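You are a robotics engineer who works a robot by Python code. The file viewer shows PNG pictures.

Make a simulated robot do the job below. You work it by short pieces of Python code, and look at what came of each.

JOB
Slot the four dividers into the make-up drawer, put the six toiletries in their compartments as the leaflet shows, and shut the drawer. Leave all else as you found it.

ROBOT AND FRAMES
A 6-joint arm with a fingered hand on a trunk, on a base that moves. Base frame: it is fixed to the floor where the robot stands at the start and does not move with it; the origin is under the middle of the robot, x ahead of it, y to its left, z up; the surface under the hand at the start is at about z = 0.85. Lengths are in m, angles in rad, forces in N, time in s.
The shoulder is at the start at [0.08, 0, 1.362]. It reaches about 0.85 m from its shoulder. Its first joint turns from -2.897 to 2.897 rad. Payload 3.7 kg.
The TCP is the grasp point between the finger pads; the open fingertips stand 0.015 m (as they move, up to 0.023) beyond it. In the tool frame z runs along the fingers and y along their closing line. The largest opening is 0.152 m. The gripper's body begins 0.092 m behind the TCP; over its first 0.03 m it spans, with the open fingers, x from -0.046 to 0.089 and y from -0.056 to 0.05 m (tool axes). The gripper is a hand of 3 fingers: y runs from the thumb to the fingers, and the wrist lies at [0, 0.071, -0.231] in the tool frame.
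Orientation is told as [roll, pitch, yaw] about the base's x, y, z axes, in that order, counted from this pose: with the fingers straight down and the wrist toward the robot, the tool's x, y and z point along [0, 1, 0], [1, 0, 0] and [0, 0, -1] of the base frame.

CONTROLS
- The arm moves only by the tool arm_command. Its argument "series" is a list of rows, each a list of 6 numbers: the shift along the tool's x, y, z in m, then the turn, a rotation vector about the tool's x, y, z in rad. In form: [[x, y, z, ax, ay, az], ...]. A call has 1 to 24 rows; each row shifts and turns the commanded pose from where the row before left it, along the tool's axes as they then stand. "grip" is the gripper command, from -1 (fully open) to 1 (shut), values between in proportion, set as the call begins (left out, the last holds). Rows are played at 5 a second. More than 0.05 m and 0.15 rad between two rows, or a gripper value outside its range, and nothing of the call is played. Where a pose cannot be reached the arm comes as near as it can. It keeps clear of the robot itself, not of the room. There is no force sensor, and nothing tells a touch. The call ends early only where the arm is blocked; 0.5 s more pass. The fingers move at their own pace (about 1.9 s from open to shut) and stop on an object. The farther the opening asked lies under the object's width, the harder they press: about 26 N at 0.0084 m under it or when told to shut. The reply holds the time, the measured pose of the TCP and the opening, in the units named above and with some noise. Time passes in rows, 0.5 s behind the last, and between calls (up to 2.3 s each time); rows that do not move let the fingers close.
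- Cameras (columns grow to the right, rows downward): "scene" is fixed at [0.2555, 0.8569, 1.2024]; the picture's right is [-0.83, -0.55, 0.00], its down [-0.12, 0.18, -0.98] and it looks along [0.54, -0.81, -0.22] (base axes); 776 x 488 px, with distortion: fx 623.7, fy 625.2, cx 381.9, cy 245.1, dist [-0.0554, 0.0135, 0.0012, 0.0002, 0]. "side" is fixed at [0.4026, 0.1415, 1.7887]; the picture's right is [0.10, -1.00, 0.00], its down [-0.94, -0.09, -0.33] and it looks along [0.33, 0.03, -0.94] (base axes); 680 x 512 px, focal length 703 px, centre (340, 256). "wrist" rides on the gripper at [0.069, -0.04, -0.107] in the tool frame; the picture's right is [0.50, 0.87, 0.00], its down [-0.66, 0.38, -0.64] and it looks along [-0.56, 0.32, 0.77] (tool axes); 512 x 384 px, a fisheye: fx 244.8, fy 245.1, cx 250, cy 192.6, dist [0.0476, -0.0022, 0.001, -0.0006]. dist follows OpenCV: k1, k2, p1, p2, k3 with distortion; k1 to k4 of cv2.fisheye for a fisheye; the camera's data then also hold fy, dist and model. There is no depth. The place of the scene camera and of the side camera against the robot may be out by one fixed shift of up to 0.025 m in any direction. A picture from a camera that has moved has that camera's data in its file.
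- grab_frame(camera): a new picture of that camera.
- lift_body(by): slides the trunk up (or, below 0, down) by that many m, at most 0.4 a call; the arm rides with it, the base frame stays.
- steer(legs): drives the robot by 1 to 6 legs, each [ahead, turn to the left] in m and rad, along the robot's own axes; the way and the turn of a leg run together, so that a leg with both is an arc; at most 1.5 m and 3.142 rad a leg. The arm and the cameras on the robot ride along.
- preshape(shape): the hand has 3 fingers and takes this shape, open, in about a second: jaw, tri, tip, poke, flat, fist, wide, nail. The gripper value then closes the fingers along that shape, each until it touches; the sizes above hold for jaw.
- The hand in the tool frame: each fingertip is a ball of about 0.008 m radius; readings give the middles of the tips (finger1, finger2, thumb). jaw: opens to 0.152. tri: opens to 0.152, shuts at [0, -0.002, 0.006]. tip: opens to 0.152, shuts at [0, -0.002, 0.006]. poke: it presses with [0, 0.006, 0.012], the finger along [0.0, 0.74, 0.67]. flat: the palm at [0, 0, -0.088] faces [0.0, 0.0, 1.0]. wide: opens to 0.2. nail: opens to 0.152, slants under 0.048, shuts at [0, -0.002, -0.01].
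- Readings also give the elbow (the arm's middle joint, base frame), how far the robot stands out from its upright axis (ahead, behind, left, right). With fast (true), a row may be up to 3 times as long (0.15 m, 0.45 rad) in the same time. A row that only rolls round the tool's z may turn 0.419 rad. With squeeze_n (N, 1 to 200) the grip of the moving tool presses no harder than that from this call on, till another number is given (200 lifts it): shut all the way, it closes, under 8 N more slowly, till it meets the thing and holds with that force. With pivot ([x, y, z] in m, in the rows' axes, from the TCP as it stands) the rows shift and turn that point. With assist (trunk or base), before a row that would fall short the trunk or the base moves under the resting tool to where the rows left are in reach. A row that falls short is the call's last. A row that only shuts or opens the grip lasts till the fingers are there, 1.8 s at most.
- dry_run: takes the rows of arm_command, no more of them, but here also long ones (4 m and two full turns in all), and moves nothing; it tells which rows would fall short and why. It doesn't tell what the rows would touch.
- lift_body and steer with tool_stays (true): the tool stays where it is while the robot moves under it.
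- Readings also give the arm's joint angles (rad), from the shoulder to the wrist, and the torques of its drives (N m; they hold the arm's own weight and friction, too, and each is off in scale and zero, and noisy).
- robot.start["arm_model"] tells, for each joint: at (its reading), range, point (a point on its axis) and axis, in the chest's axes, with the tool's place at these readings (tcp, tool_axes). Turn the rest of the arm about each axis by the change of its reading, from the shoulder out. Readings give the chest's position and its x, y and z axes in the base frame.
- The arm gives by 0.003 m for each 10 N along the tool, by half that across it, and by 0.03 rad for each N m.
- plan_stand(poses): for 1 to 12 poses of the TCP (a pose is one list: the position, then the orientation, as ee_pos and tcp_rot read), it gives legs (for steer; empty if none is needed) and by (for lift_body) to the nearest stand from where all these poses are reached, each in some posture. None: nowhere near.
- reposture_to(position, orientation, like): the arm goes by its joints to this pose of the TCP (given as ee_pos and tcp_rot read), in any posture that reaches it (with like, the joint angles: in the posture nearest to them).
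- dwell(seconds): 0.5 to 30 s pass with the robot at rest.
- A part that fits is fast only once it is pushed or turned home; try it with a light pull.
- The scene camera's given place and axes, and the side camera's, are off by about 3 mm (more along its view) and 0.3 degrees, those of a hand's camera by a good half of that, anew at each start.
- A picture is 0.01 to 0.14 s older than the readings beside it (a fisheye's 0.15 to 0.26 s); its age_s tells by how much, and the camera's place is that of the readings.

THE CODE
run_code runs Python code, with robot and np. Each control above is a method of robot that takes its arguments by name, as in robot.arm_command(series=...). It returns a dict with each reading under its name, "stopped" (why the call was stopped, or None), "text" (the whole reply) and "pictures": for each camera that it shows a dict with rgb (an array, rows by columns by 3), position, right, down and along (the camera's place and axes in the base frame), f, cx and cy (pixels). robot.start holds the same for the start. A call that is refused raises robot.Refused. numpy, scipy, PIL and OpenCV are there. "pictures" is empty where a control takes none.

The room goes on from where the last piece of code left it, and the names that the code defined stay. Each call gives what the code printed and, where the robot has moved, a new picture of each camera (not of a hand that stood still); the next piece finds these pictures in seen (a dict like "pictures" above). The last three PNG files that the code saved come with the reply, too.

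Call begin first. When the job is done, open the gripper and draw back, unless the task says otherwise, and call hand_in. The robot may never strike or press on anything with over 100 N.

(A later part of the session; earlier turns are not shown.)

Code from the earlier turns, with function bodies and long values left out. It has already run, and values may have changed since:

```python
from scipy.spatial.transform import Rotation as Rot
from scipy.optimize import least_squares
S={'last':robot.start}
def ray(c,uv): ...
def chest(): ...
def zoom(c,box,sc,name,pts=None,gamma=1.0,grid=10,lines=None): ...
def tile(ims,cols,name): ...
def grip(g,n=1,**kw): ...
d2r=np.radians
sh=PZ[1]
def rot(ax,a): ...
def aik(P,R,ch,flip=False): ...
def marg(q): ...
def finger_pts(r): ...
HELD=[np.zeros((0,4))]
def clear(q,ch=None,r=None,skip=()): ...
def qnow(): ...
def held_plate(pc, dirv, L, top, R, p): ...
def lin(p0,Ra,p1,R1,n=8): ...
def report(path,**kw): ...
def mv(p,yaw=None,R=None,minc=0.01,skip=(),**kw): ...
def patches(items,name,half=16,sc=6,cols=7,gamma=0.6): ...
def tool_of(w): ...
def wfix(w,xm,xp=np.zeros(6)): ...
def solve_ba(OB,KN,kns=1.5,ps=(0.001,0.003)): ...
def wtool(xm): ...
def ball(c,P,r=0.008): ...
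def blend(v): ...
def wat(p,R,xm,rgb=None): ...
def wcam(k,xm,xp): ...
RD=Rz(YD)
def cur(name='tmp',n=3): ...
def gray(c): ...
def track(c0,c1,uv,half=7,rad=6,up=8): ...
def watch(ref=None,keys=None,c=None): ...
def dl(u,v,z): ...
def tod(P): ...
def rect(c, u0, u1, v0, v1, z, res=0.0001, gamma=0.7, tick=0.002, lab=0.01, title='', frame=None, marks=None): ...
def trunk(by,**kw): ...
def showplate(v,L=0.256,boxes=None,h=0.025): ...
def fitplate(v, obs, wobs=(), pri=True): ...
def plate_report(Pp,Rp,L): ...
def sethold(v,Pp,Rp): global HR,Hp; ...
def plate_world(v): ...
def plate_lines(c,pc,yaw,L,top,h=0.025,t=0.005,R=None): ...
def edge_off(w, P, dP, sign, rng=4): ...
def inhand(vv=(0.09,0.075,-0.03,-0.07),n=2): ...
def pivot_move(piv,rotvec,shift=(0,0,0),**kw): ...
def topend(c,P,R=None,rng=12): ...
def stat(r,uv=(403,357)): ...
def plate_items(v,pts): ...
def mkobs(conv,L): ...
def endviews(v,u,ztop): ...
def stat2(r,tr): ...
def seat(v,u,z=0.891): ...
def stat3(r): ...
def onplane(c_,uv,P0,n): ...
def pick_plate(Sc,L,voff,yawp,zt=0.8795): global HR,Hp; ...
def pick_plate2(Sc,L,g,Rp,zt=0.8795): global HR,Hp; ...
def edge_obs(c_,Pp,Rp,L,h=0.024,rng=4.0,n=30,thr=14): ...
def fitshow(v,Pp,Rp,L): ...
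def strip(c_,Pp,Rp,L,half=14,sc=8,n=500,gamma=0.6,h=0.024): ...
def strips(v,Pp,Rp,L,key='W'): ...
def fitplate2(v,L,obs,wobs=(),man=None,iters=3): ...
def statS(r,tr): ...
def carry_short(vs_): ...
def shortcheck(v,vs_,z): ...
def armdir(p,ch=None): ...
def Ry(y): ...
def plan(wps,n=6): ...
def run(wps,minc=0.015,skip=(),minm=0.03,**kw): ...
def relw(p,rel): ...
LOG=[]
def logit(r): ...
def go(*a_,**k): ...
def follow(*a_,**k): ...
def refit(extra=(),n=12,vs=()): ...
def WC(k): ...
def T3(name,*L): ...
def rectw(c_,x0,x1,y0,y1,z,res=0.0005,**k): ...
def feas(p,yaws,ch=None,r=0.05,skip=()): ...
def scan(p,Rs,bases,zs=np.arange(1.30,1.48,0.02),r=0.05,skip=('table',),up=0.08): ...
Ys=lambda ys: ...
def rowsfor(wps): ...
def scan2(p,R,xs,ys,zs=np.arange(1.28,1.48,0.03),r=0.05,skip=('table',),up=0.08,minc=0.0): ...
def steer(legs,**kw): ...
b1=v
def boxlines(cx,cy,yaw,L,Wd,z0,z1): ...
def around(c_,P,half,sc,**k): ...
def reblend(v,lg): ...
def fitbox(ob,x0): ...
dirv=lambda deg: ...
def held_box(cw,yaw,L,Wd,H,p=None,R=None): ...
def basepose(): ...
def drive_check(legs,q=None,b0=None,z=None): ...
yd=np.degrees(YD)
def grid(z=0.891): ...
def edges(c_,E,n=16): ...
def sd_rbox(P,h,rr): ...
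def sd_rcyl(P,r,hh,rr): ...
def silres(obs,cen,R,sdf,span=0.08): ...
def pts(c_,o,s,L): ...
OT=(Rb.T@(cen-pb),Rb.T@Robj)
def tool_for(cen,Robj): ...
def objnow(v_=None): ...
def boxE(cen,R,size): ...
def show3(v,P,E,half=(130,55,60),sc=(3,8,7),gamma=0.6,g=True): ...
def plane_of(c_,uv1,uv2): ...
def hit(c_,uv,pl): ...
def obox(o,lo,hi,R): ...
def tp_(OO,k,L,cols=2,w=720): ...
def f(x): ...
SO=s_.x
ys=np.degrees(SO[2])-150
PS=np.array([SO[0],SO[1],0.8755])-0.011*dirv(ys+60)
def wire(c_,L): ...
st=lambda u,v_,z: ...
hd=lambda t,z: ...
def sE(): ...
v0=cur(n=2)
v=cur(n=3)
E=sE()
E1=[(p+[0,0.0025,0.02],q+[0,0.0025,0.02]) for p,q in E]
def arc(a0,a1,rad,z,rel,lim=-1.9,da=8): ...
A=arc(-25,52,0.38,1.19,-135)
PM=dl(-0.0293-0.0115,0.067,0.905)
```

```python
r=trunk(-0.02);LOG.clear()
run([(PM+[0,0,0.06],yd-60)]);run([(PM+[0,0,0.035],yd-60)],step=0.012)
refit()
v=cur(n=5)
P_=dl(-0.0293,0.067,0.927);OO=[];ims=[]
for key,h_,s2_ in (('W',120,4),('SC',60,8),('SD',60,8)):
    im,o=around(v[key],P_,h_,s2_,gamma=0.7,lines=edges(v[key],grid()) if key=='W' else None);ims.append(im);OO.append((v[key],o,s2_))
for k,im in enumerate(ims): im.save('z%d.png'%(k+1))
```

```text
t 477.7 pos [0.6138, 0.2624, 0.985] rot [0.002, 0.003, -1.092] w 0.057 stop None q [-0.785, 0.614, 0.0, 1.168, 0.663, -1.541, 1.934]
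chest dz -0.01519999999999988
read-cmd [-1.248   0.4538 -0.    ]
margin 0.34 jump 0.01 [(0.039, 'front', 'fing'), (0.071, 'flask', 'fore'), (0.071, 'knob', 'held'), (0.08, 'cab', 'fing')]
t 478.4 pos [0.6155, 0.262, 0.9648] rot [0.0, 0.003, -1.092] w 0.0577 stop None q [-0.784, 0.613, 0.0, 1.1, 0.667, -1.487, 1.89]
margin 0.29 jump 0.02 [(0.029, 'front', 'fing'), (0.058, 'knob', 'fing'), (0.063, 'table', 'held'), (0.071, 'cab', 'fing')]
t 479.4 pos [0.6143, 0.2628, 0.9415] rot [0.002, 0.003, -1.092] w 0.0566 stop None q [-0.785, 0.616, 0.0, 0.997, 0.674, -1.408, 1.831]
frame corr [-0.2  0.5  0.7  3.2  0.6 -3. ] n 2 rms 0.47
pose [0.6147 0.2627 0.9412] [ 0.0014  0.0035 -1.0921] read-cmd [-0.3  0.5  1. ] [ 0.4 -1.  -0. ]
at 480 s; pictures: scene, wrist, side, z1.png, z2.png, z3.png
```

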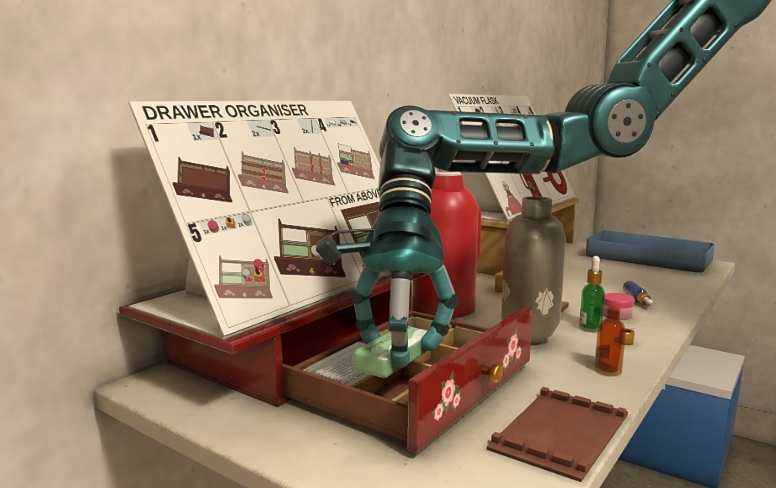

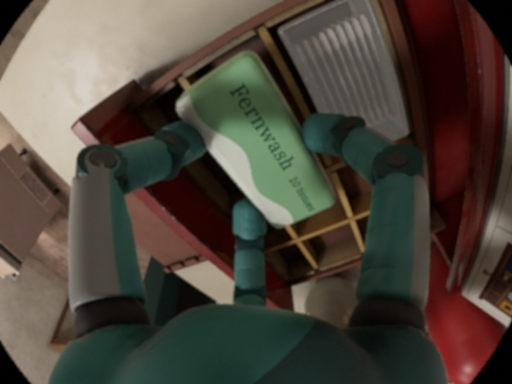

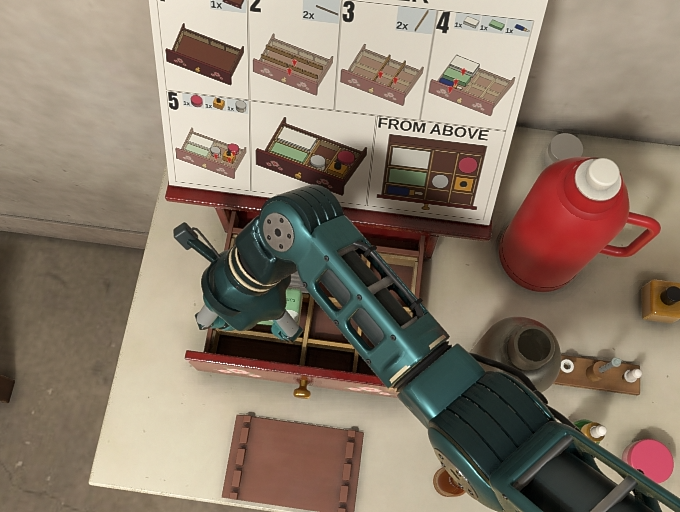

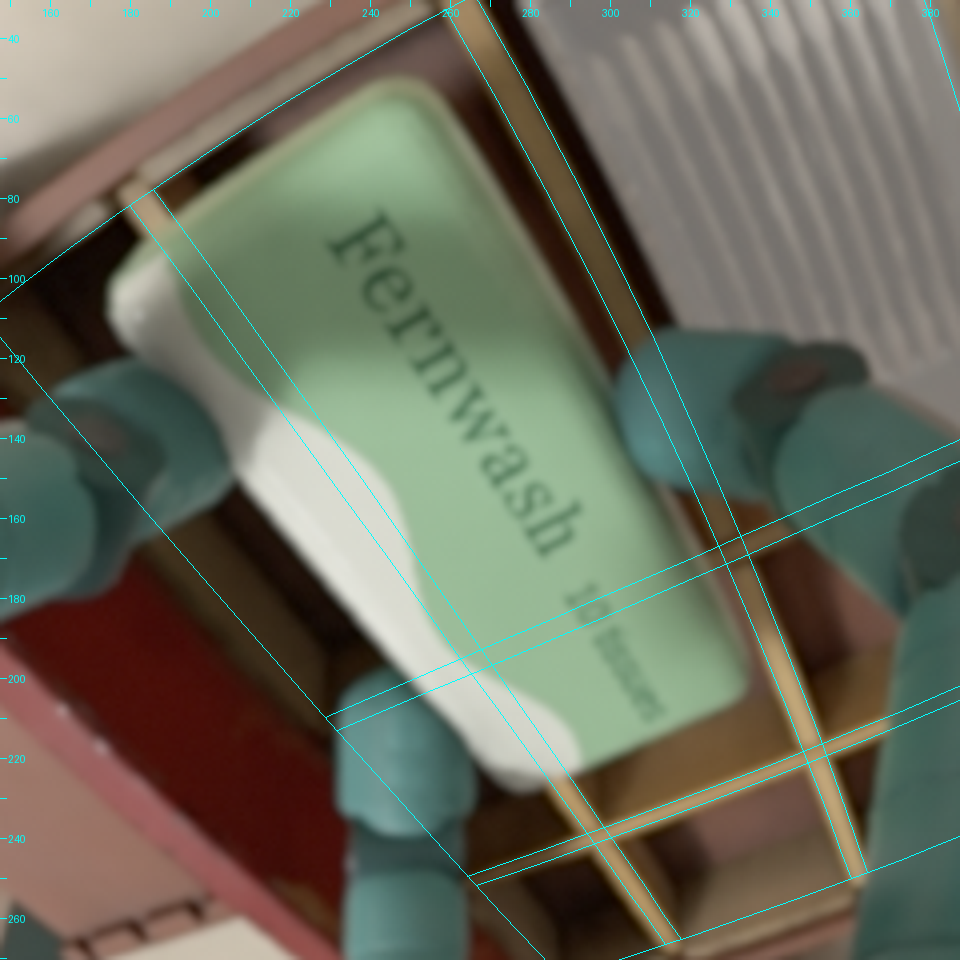

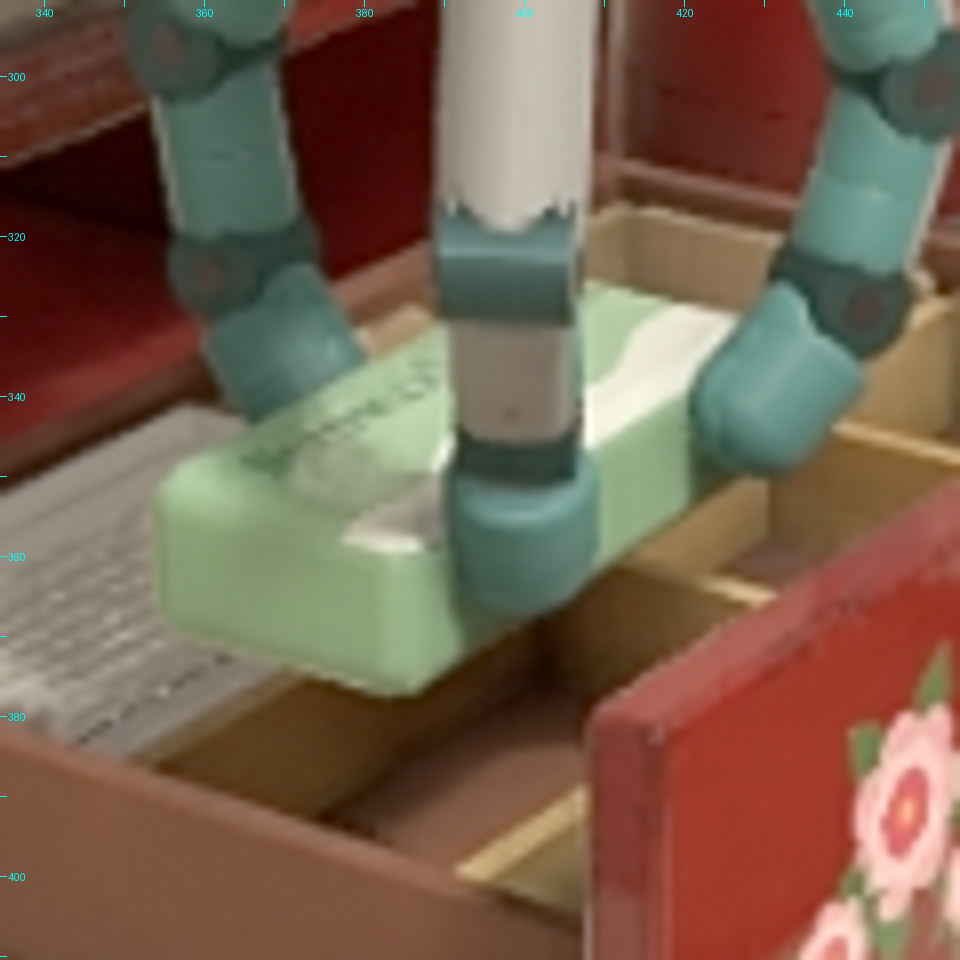

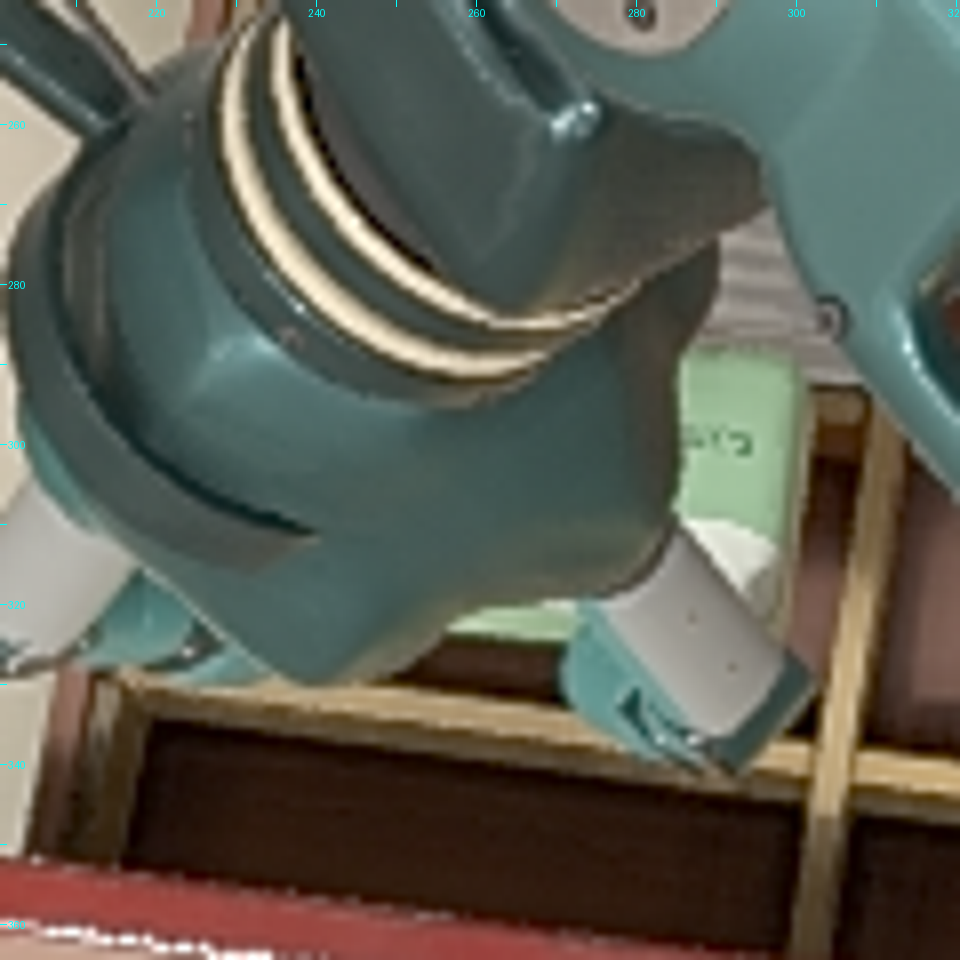

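```python
def P3(k,L): c_,o,s2_=OO[k];return pts(c_,o,s2_,L)
obs=P3(0,[(125,262),(250,162),(370,82),(455,115),(540,255),(600,362),(690,520),(745,660),(720,707),(600,764),(470,750),(380,648),(250,497),(112,335)])\
+P3(1,[(153,520),(155,600),(190,636),(300,672),(380,694),(440,676),(620,553),(690,508),(200,453),(320,388),(430,330),(620,289),(700,308)])\
+P3(2,[(700,347),(770,352),(805,430),(797,560),(470,635),(550,642)])
def fitheld(obs,x0,rr,fix=None):
    def f(x):
        R=RD@Rot.from_rotvec(x[3:6]).as_matrix();return np.r_[silres(obs,dl(*x[:3]),R,lambda P:sd_rbox(P,x[6:9]/2,rr))/0.0005,x[3:5]/0.05]
    s_=least_squares(f,x0,x_scale=[.001]*3+[.01]*3+[.001]*3,loss='soft_l1');print(s_.x.round(4),(s_.fun*0.5).round(1));return s_.x
xb=fitheld(obs,[-0.03,0.067,0.928,0,0,0,0.045,0.104,0.025],0.004)
def setOT(v,xb):
    global OT
    pb,Rb=v['b'];cen=dl(*xb[:3]);Robj=RD@Rot.from_rotvec(xb[3:6]).as_matrix();OT=(Rb.T@(cen-pb),Rb.T@Robj)
setOT(v,xb);print([tod(t).round(4) for t in v['T']])
```

```text
[-0.03    0.0694  0.93   -0.0078 -0.0053  0.0384  0.0469  0.1053  0.024 ] [-0.2  0.1  0.1  0.7  0.7  0.4  1.1 -0.4 -0.4  0.5 -0.2  0.2  0.5  0.6 -0.5 -0.6  0.1  0.6  0.4 -0.3 -0.8 -0.7  0.2 -0.  -0.4 -0.  -0.1 -0.6 -0.3
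 -0.5  0.7  0.1 -0.  -0.1 -0.1]
[array([-0.0012,  0.0678,  0.9343]), array([-0.0579,  0.0402,  0.936 ]), array([-0.058 ,  0.0977,  0.936 ])]
at 480 s; pictures: none, as the robot has not moved
```

```python
Rt=RD@Rot.from_rotvec([0,-0.04,0]).as_matrix()
run([tool_for(dl(-0.0297,0.067,0.915),Rt),tool_for(dl(-0.0297,0.067,0.895),Rt)],minc=0.008,skip=('table',),step=0.006)
v=cur(n=3);E=boxE(*objnow(v),[0.046,0.1045,0.024])
show3(v,objnow(v)[0],E,half=(130,60,65),g=False)
print([tod(t).round(4) for t in v['T']],tod(objnow(v)[0]))
```

```text
margin 0.25 jump 0.02 [(0.018, 'front', 'fing'), (0.042, 'knob', 'fing'), (0.067, 'flask', 'fore'), (0.07, 'cab', 'fing')]
t 481.7 pos [0.6165, 0.2607, 0.9062] rot [0.033, -0.007, -1.125] w 0.0566 stop None q [-0.794, 0.597, 0.0, 0.901, 0.668, -1.271, 1.772]
pose [0.6151 0.2606 0.9059] [ 0.0347 -0.0062 -1.1277] read-cmd [ 1.8 -0.1  0.4] [-2.5  2.1  5.4]
[array([-0.0005,  0.0643,  0.9003]), array([-0.0582,  0.0388,  0.8999]), array([-0.0562,  0.0962,  0.9004])] [-0.0292  0.067   0.8951]
at 482 s; pictures: scene, wrist, side, z1.png, z2.png, z3.png
```

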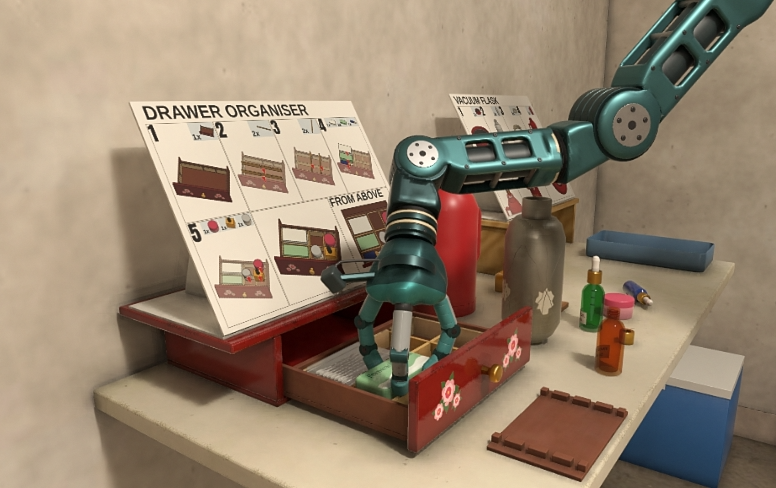

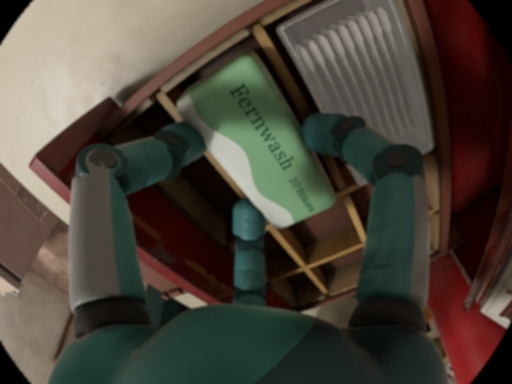

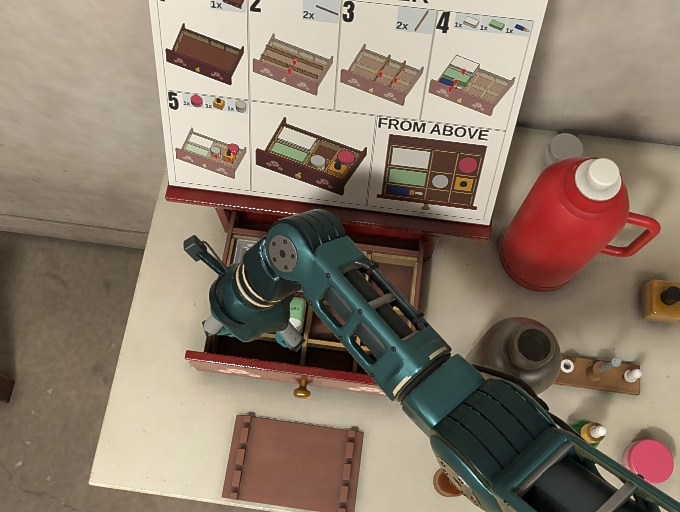

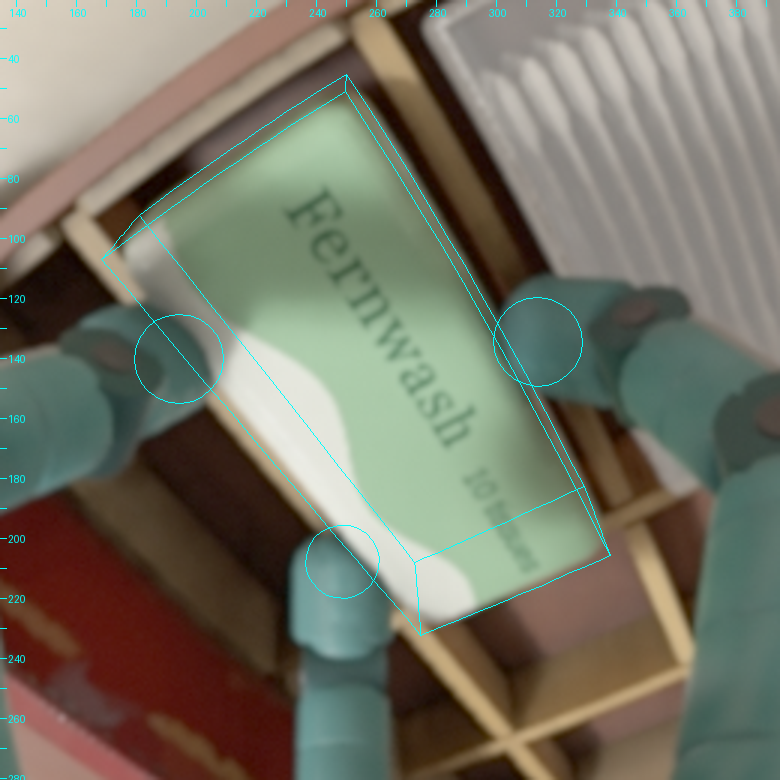

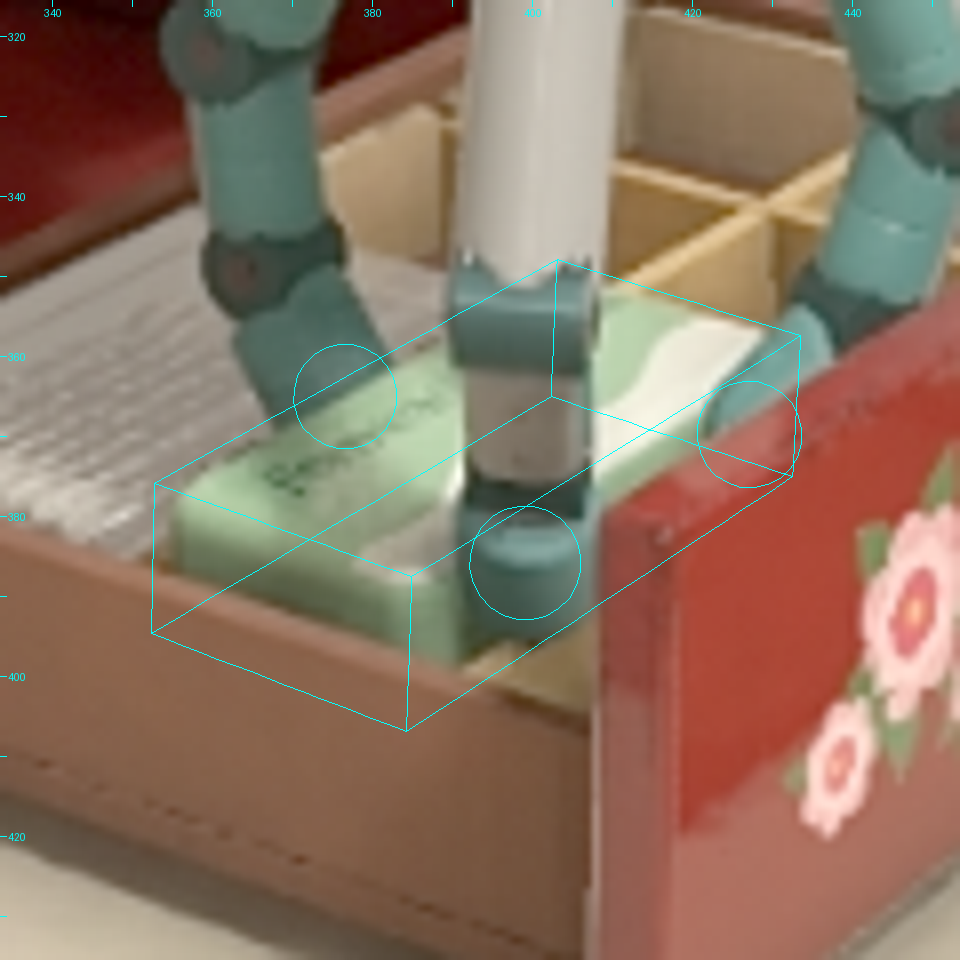

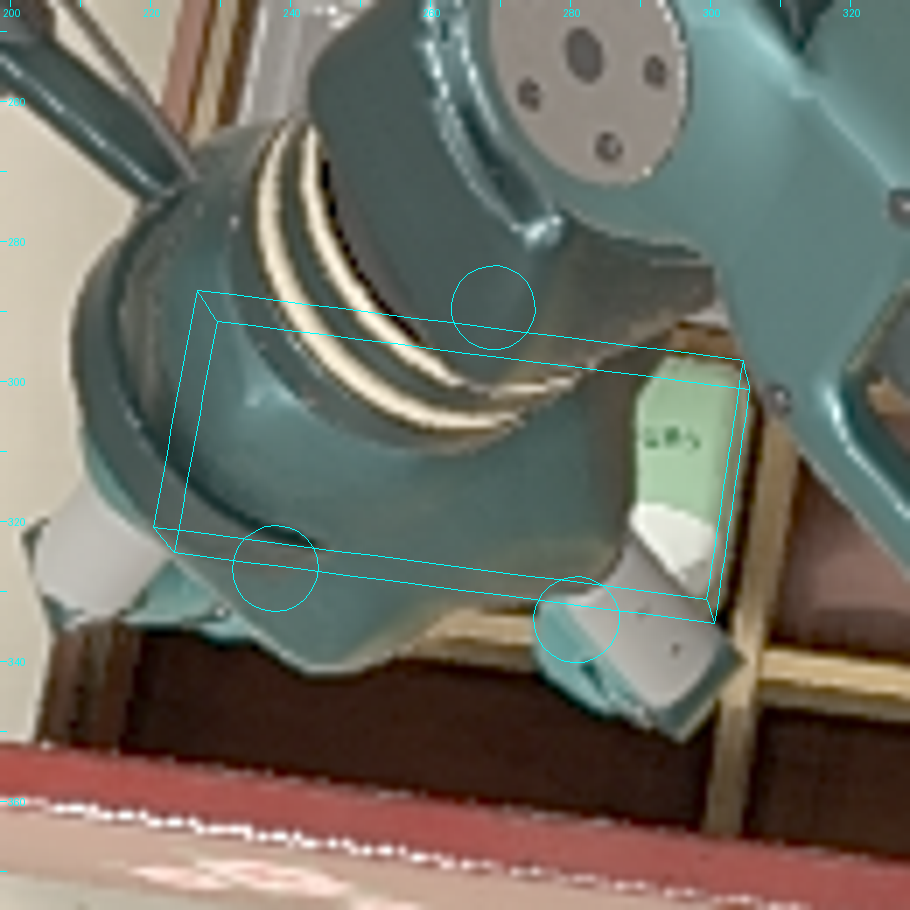

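```python
grip(0.17);grip(0.08)
HELD[0]=[]
r=run([(S['cp']+[0,0,0.03],S['cR']),(S['cp']+[0,0,0.09],S['cR'])],minc=0.004,step=0.012)
v=cur(n=3)
show3(v,dl(-0.03,0.067,0.89),[],half=(130,60,65),g=False)
```

```text
w 0.0629 [[0.035, 0.02, 0.0056], [-0.0346, 0.0203, 0.0058], [0.0, -0.0413, 0.0054]] None
w 0.0723 [[0.037, 0.0205, 0.0061], [-0.0402, 0.0229, 0.0065], [0.0003, -0.0429, 0.006]] None
margin 0.26 jump 0.04 [(0.018, 'front', 'fing'), (0.04, 'knob', 'fing'), (0.045, 'table', 'fing'), (0.067, 'cab', 'fing')]
t 486.3 pos [0.6147, 0.259, 0.9956] rot [0.033, -0.007, -1.124] w 0.0699 stop None q [-0.792, 0.583, 0.0, 1.269, 0.634, -1.555, 1.986]
pose [0.6148 0.2598 0.9953] [ 0.0349 -0.006  -1.1273] read-cmd [ 0.3 -1.5 -0.6] [-1.2  1.6  6.4]
at 487 s; pictures: scene, wrist, side, z1.png, z2.png, z3.png
```

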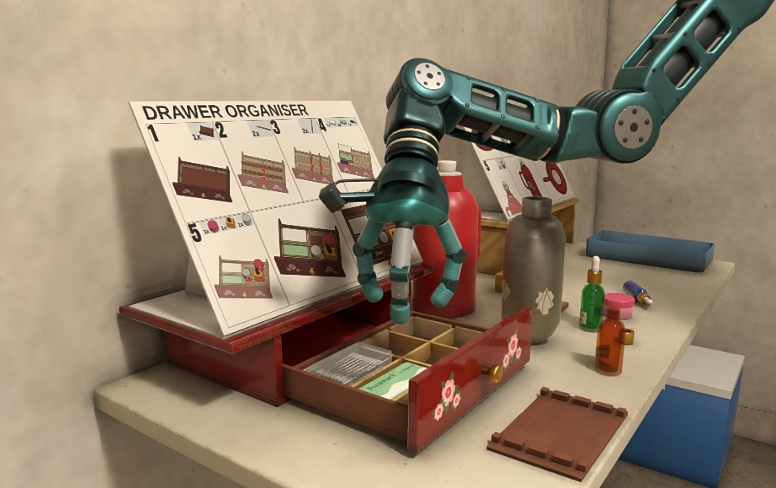

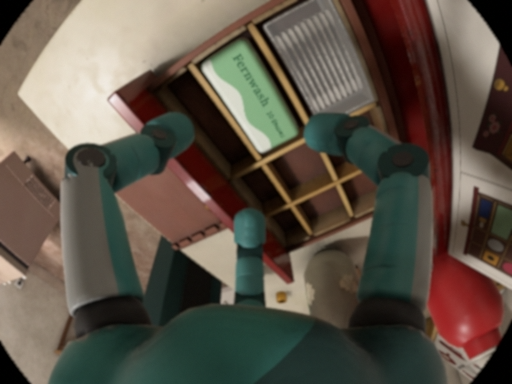

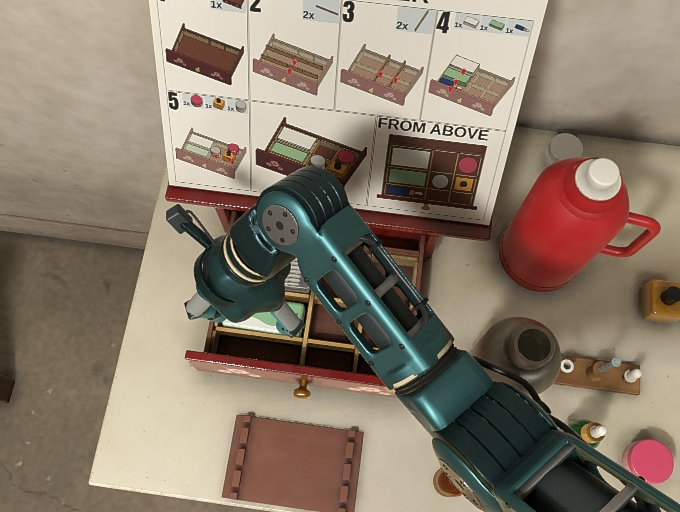

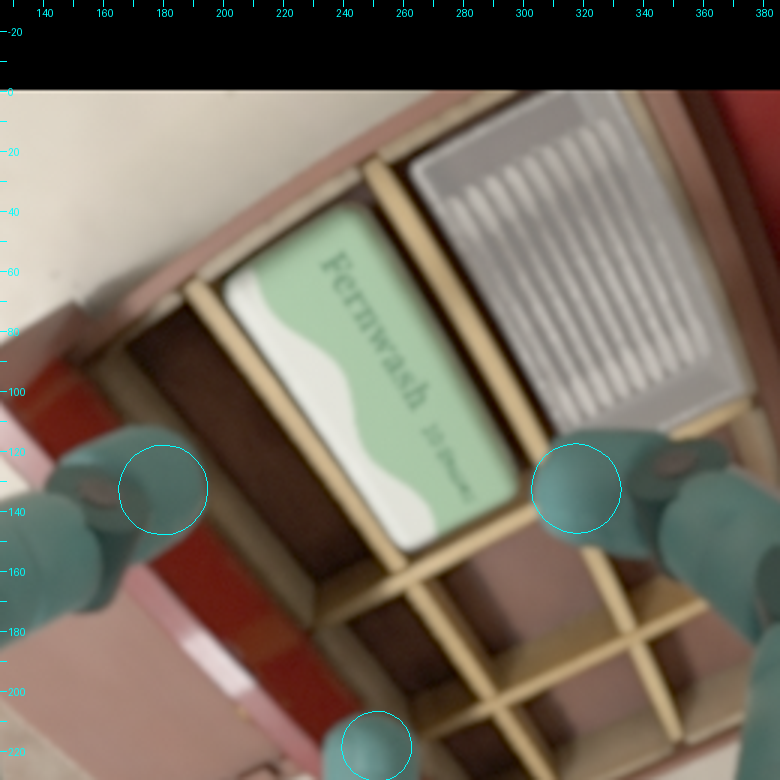

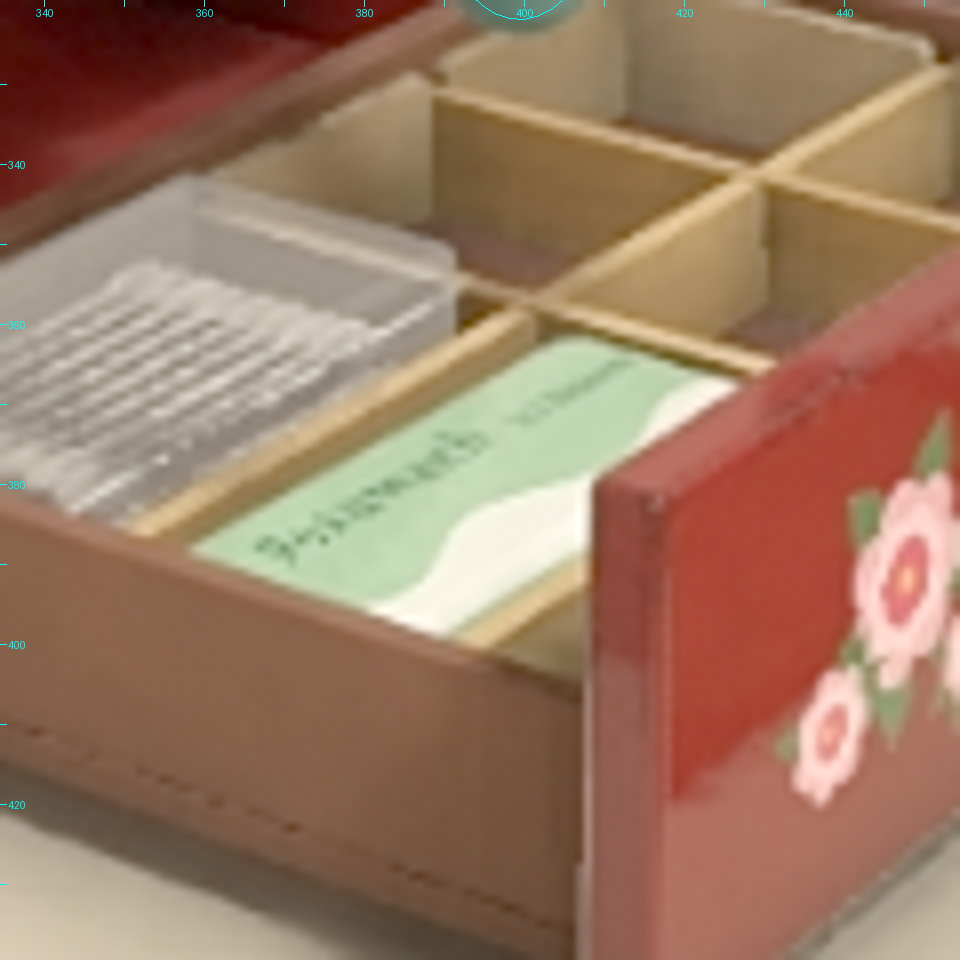

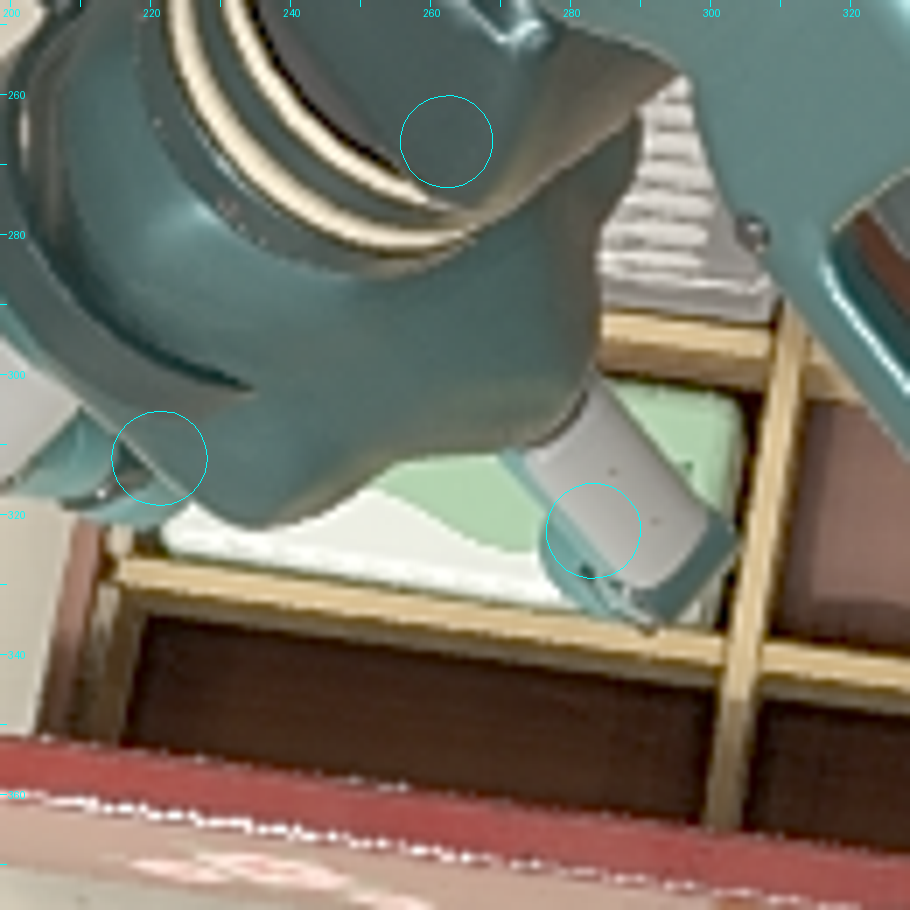

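```python
bp=[tuple(basepose())]
scan([0.483,-0.36,0.871],Ys([153.8]),bp,r=0.035,zs=np.arange(1.36,1.48,0.01))
Rbl=lambda th:RD@Rot.from_rotvec([0,d2r(th),0]).as_matrix()@RD.T@Ry(yd-60)
scan(dl(-0.077,0.075,0.914),[(th,Rbl(th)) for th in (15,20,25)],bp,r=0.031,zs=np.arange(1.36,1.48,0.01),up=0.05)
for z in (1.40,1.42,1.44,1.46):
    ch=(np.r_[chest()[0][:2],z],chest()[1]);q=aik(dl(-0.077,0.075,0.914),Rbl(20),ch)
    print(z,marg(q),clear(q,ch=ch,r=0.031,skip=('table',))[:4] if q is not None else None)
r=trunk(0.018)
run([([0.58,0.22,1.10],rot(np.cross(dirv(52),[0,0,1.]),d2r(10))@Ry(-70))],minc=0.03)
A=arc(52,-45,0.38,1.19,-135)
run([(x[0],x[1]) for x in A],minc=0.04)
```

```text
(np.float64(0.219), np.float64(-0.1497), np.float64(-0.009)) 153.8 z 1.36 - 1.47 best (np.float64(1.47), np.float64(0.37), (0.026, 'pink', 'fing'))
(np.float64(0.219), np.float64(-0.1497), np.float64(-0.009)) 15 z 1.36 - 1.44 best (np.float64(1.36), np.float64(0.28), (-0.003, 'front', 'fing'))
(np.float64(0.219), np.float64(-0.1497), np.float64(-0.009)) 20 z 1.36 - 1.41 best (np.float64(1.36), np.float64(0.22), (-0.002, 'front', 'fing'))
(np.float64(0.219), np.float64(-0.1497), np.float64(-0.009)) 25 z 1.36 - 1.37 best (np.float64(1.36), np.float64(0.11), (-0.0, 'front', 'fing'))
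1.4 0.12606784961580003 [(-0.002, 'front', 'fing'), (0.033, 'knob', 'fing'), (0.053, 'flask', 'fore'), (0.077, 'cab', 'cam')]
1.42 0.021110678332559807 [(-0.002, 'front', 'fing'), (0.033, 'knob', 'fing'), (0.077, 'cab', 'cam'), (0.084, 'leaf', 'cam')]
1.44 -1 None
1.46 -1 None
t 487.7 pos [0.6146, 0.2608, 1.0136] rot [0.034, -0.008, -1.123] w 0.0699 stop None q [-0.794, 0.585, 0.0, 1.276, 0.634, -1.562, 1.993]
chest dz 0.0129999999999999
read-cmd [ 0.0618  0.1526 -0.1703]
margin 0.25 jump 0.11 [(0.067, 'flask', 'fore'), (0.077, 'front', 'fing'), (0.11, 'knob', 'fing'), (0.111, 'cab', 'fing')]
t 488.9 pos [0.5794, 0.2202, 1.0981] rot [0.147, 0.084, -1.208] w 0.0703 stop None q [-0.77, 0.417, 0.0, 1.892, 0.663, -1.763, 2.243]
margin 0.06 jump 0.11 [(0.057, 'flask', 'fore'), (0.068, 'thermos', 'fing'), (0.112, 'green', 'fore'), (0.128, 'thandle', 'fing')]
t 496.0 pos [0.5715, -0.4158, 1.1931] rot [0.269, 0.253, -3.097] w 0.0703 stop None q [0.972, 0.312, 0.0, 2.498, 0.663, -1.906, 2.581]
at 496 s; pictures: scene, wrist, side
```

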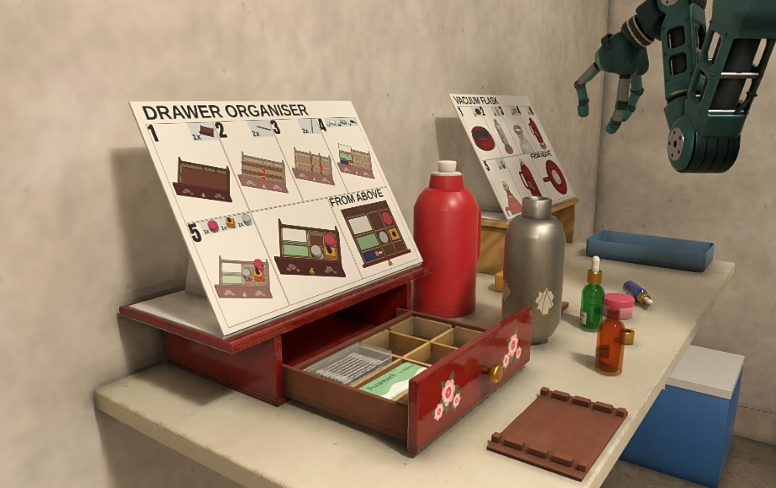

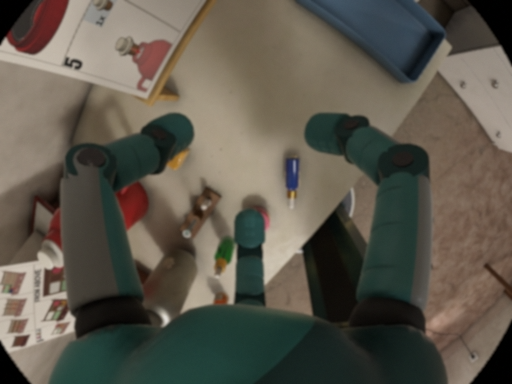

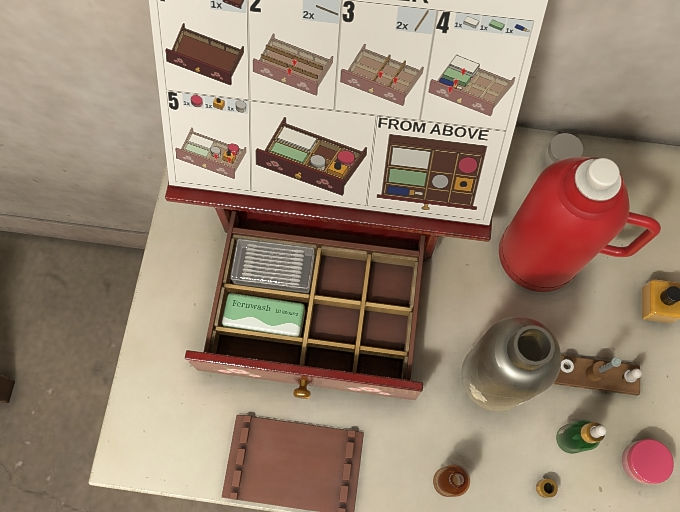

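```python
LOG.clear()
run([([0.54,-0.42,1.08],170),([0.50,-0.42,0.98],160),([0.50,-0.43,0.92],153.8)])
n1=cur(n=5)
run([([0.487,-0.358,0.915],153.8)])
n2=cur(n=5)
refit();reblend(n1,LOG[-2]);reblend(n2,LOG[-1])
P_=[0.468,-0.35,0.865];OO=[];ims=[]
for c_,h_,s2_ in ((n1['W'],60,6),(n2['W'],72,5),(b1['W'],45,8),(n1['SC'],24,15)):
    im,o=around(c_,P_,h_,s2_,gamma=0.7);ims.append(im);OO.append((c_,o,s2_))
tile(ims,2,'z1.png')
```

```text
margin 0.11 jump 0.06 [(0.055, 'table', 'fing'), (0.105, 'pink', 'fing'), (0.134, 'board', 'fing'), (0.149, 'green', 'fore')]
t 498.3 pos [0.5029, -0.4314, 0.9228] rot [0.002, -0.002, 2.691] w 0.0701 stop None q [1.066, -0.019, 0.0, 1.826, 0.401, -1.234, 2.501]
pose [ 0.501  -0.4312  0.9213] [0.0027 0.0008 2.6862] read-cmd [ 3.  -1.5  3.2] [-6.3  0.8  4.7]
margin 0.41 jump 0.03 [(0.04, 'pink', 'fing'), (0.05, 'table', 'fing'), (0.089, 'board', 'fing'), (0.116, 'green', 'fing')]
t 499.7 pos [0.4895, -0.3612, 0.9179] rot [0.005, 0.002, 2.687] w 0.0701 stop None q [0.962, -0.225, 0.0, 2.009, 0.346, -1.169, 2.592]
pose [ 0.4879 -0.359   0.9165] [0.002  0.0008 2.6862] read-cmd [ 2.3 -2.7  3.1] [-5.4  0.4  4.7]
frame corr [ 2.5 -2.3  2.7 -3.1  1.6  4.8] n 2 rms 0.56
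at 500 s; pictures: scene, wrist, side, z1.png
```

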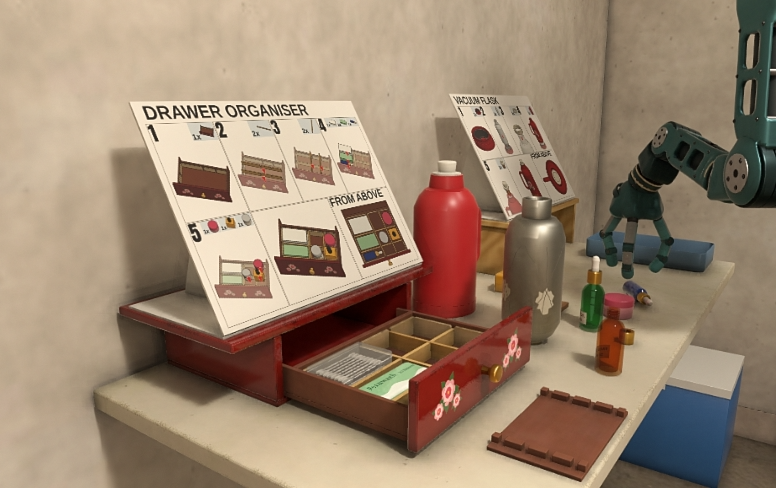

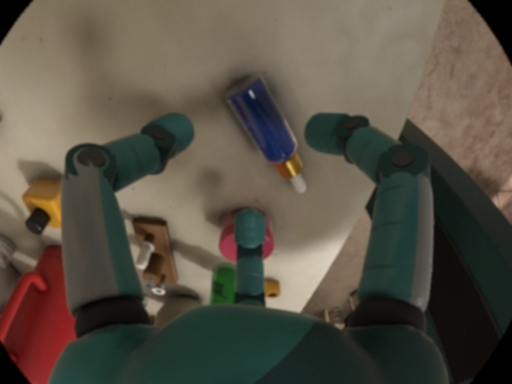

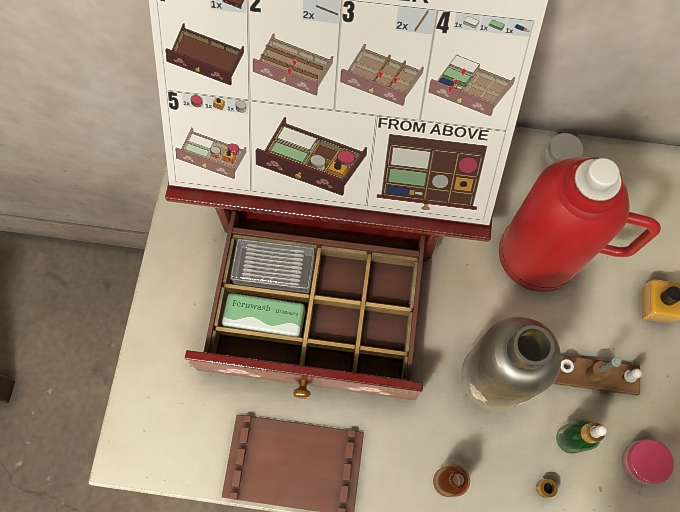

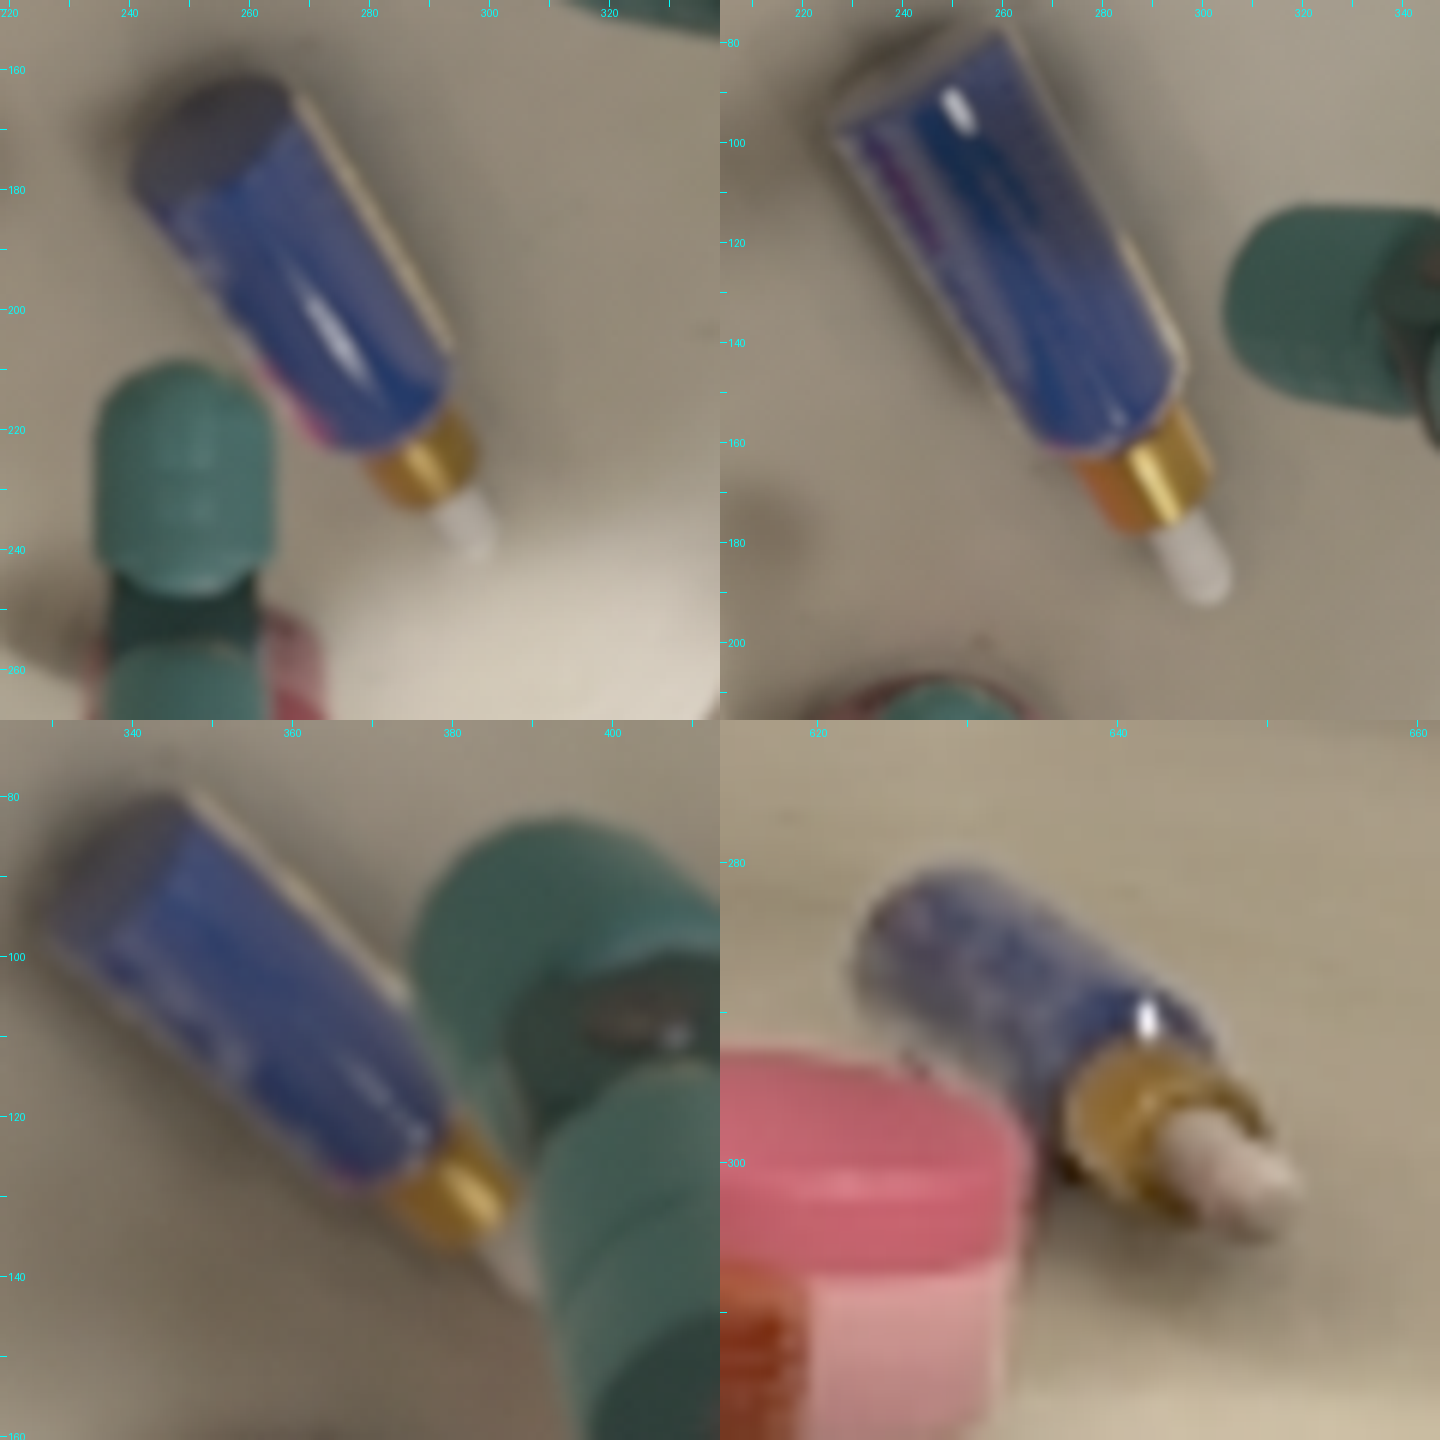

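```python
obs=tp_(OO,0,[(135,205),(200,290),(300,425),(130,170),(165,105),(230,72),(285,85),(320,118),(380,222),(440,325)])\
+tp_(OO,1,[(830,135),(900,255),(1000,405),(1015,35),(1080,155),(1160,305),(860,85),(950,30)])\
+tp_(OO,2,[(60,955),(180,1060),(290,1160),(220,810),(340,930),(60,880),(140,805)])
def axR(az,el=0):
    d=np.array([np.cos(az)*np.cos(el),np.sin(az)*np.cos(el),np.sin(el)]);y=np.cross([0,0,1.],d);y/=np.linalg.norm(y);return np.c_[y,np.cross(d,y),d]
def f(x):
    R=axR(x[3]);return silres(obs,x[:3]+R[:,2]*0.04,R,lambda P:sd_rcyl(P,x[4],0.04,0.002))/0.0005
s_=least_squares(f,[0.495,-0.39,0.865,d2r(123.8),0.0135],x_scale=[.001,.001,.001,.01,.001],loss='soft_l1');BB=s_.x
print(BB.round(4),np.degrees(BB[3]),(s_.fun*0.5).round(1))
dB=axR(BB[3])[:,2]
def along(c_,uv):
    d=ray(c_,uv);O=np.array(c_['position']);t=np.linalg.lstsq(np.c_[dB,-d],O-BB[:3],rcond=None)[0];return round(t[0],4),round(np.linalg.norm(BB[:3]+t[0]*dB-O-t[1]*d),4)
for lab,k,p in (('tip',0,(487,562)),('tip',1,(1215,603)),('tip',3,(1295,1205)),('shR',1,(1185,355)),('shL',1,(1030,435)),('shR',0,(453,352)),('col0',1,(1172,402)),('col0',1,(1072,460)),('col1',1,(1215,478)),('col1',1,(1118,532))):
    print(lab,k,along(*tp_(OO,k,[p])[0]))
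```

```text
[ 0.4964 -0.3926  0.8643  2.1473  0.0142] 123.0312988459064 [ 0.2 -0.2 -0.4 -0.3  0.7  0.4 -1.2  0.1 -0.2 -0.3 -0.2  0.4 -0.3  0.2  0.2  0.5  0.1  0.4  0.   0.2  0.4  0.3 -0.2 -0.3 -1.4]
tip 0 (np.float64(0.1099), np.float64(0.0007))
tip 1 (np.float64(0.1061), np.float64(0.0005))
tip 3 (np.float64(0.1088), np.float64(0.0043))
shR 1 (np.float64(0.0581), np.float64(0.0147))
shL 1 (np.float64(0.0574), np.float64(0.0124))
shR 0 (np.float64(0.0593), np.float64(0.0135))
col0 1 (np.float64(0.0649), np.float64(0.0096))
col0 1 (np.float64(0.0654), np.float64(0.0087))
col1 1 (np.float64(0.0817), np.float64(0.0102))
col1 1 (np.float64(0.082), np.float64(0.0082))
at 500 s; pictures: none, as the robot has not moved
```

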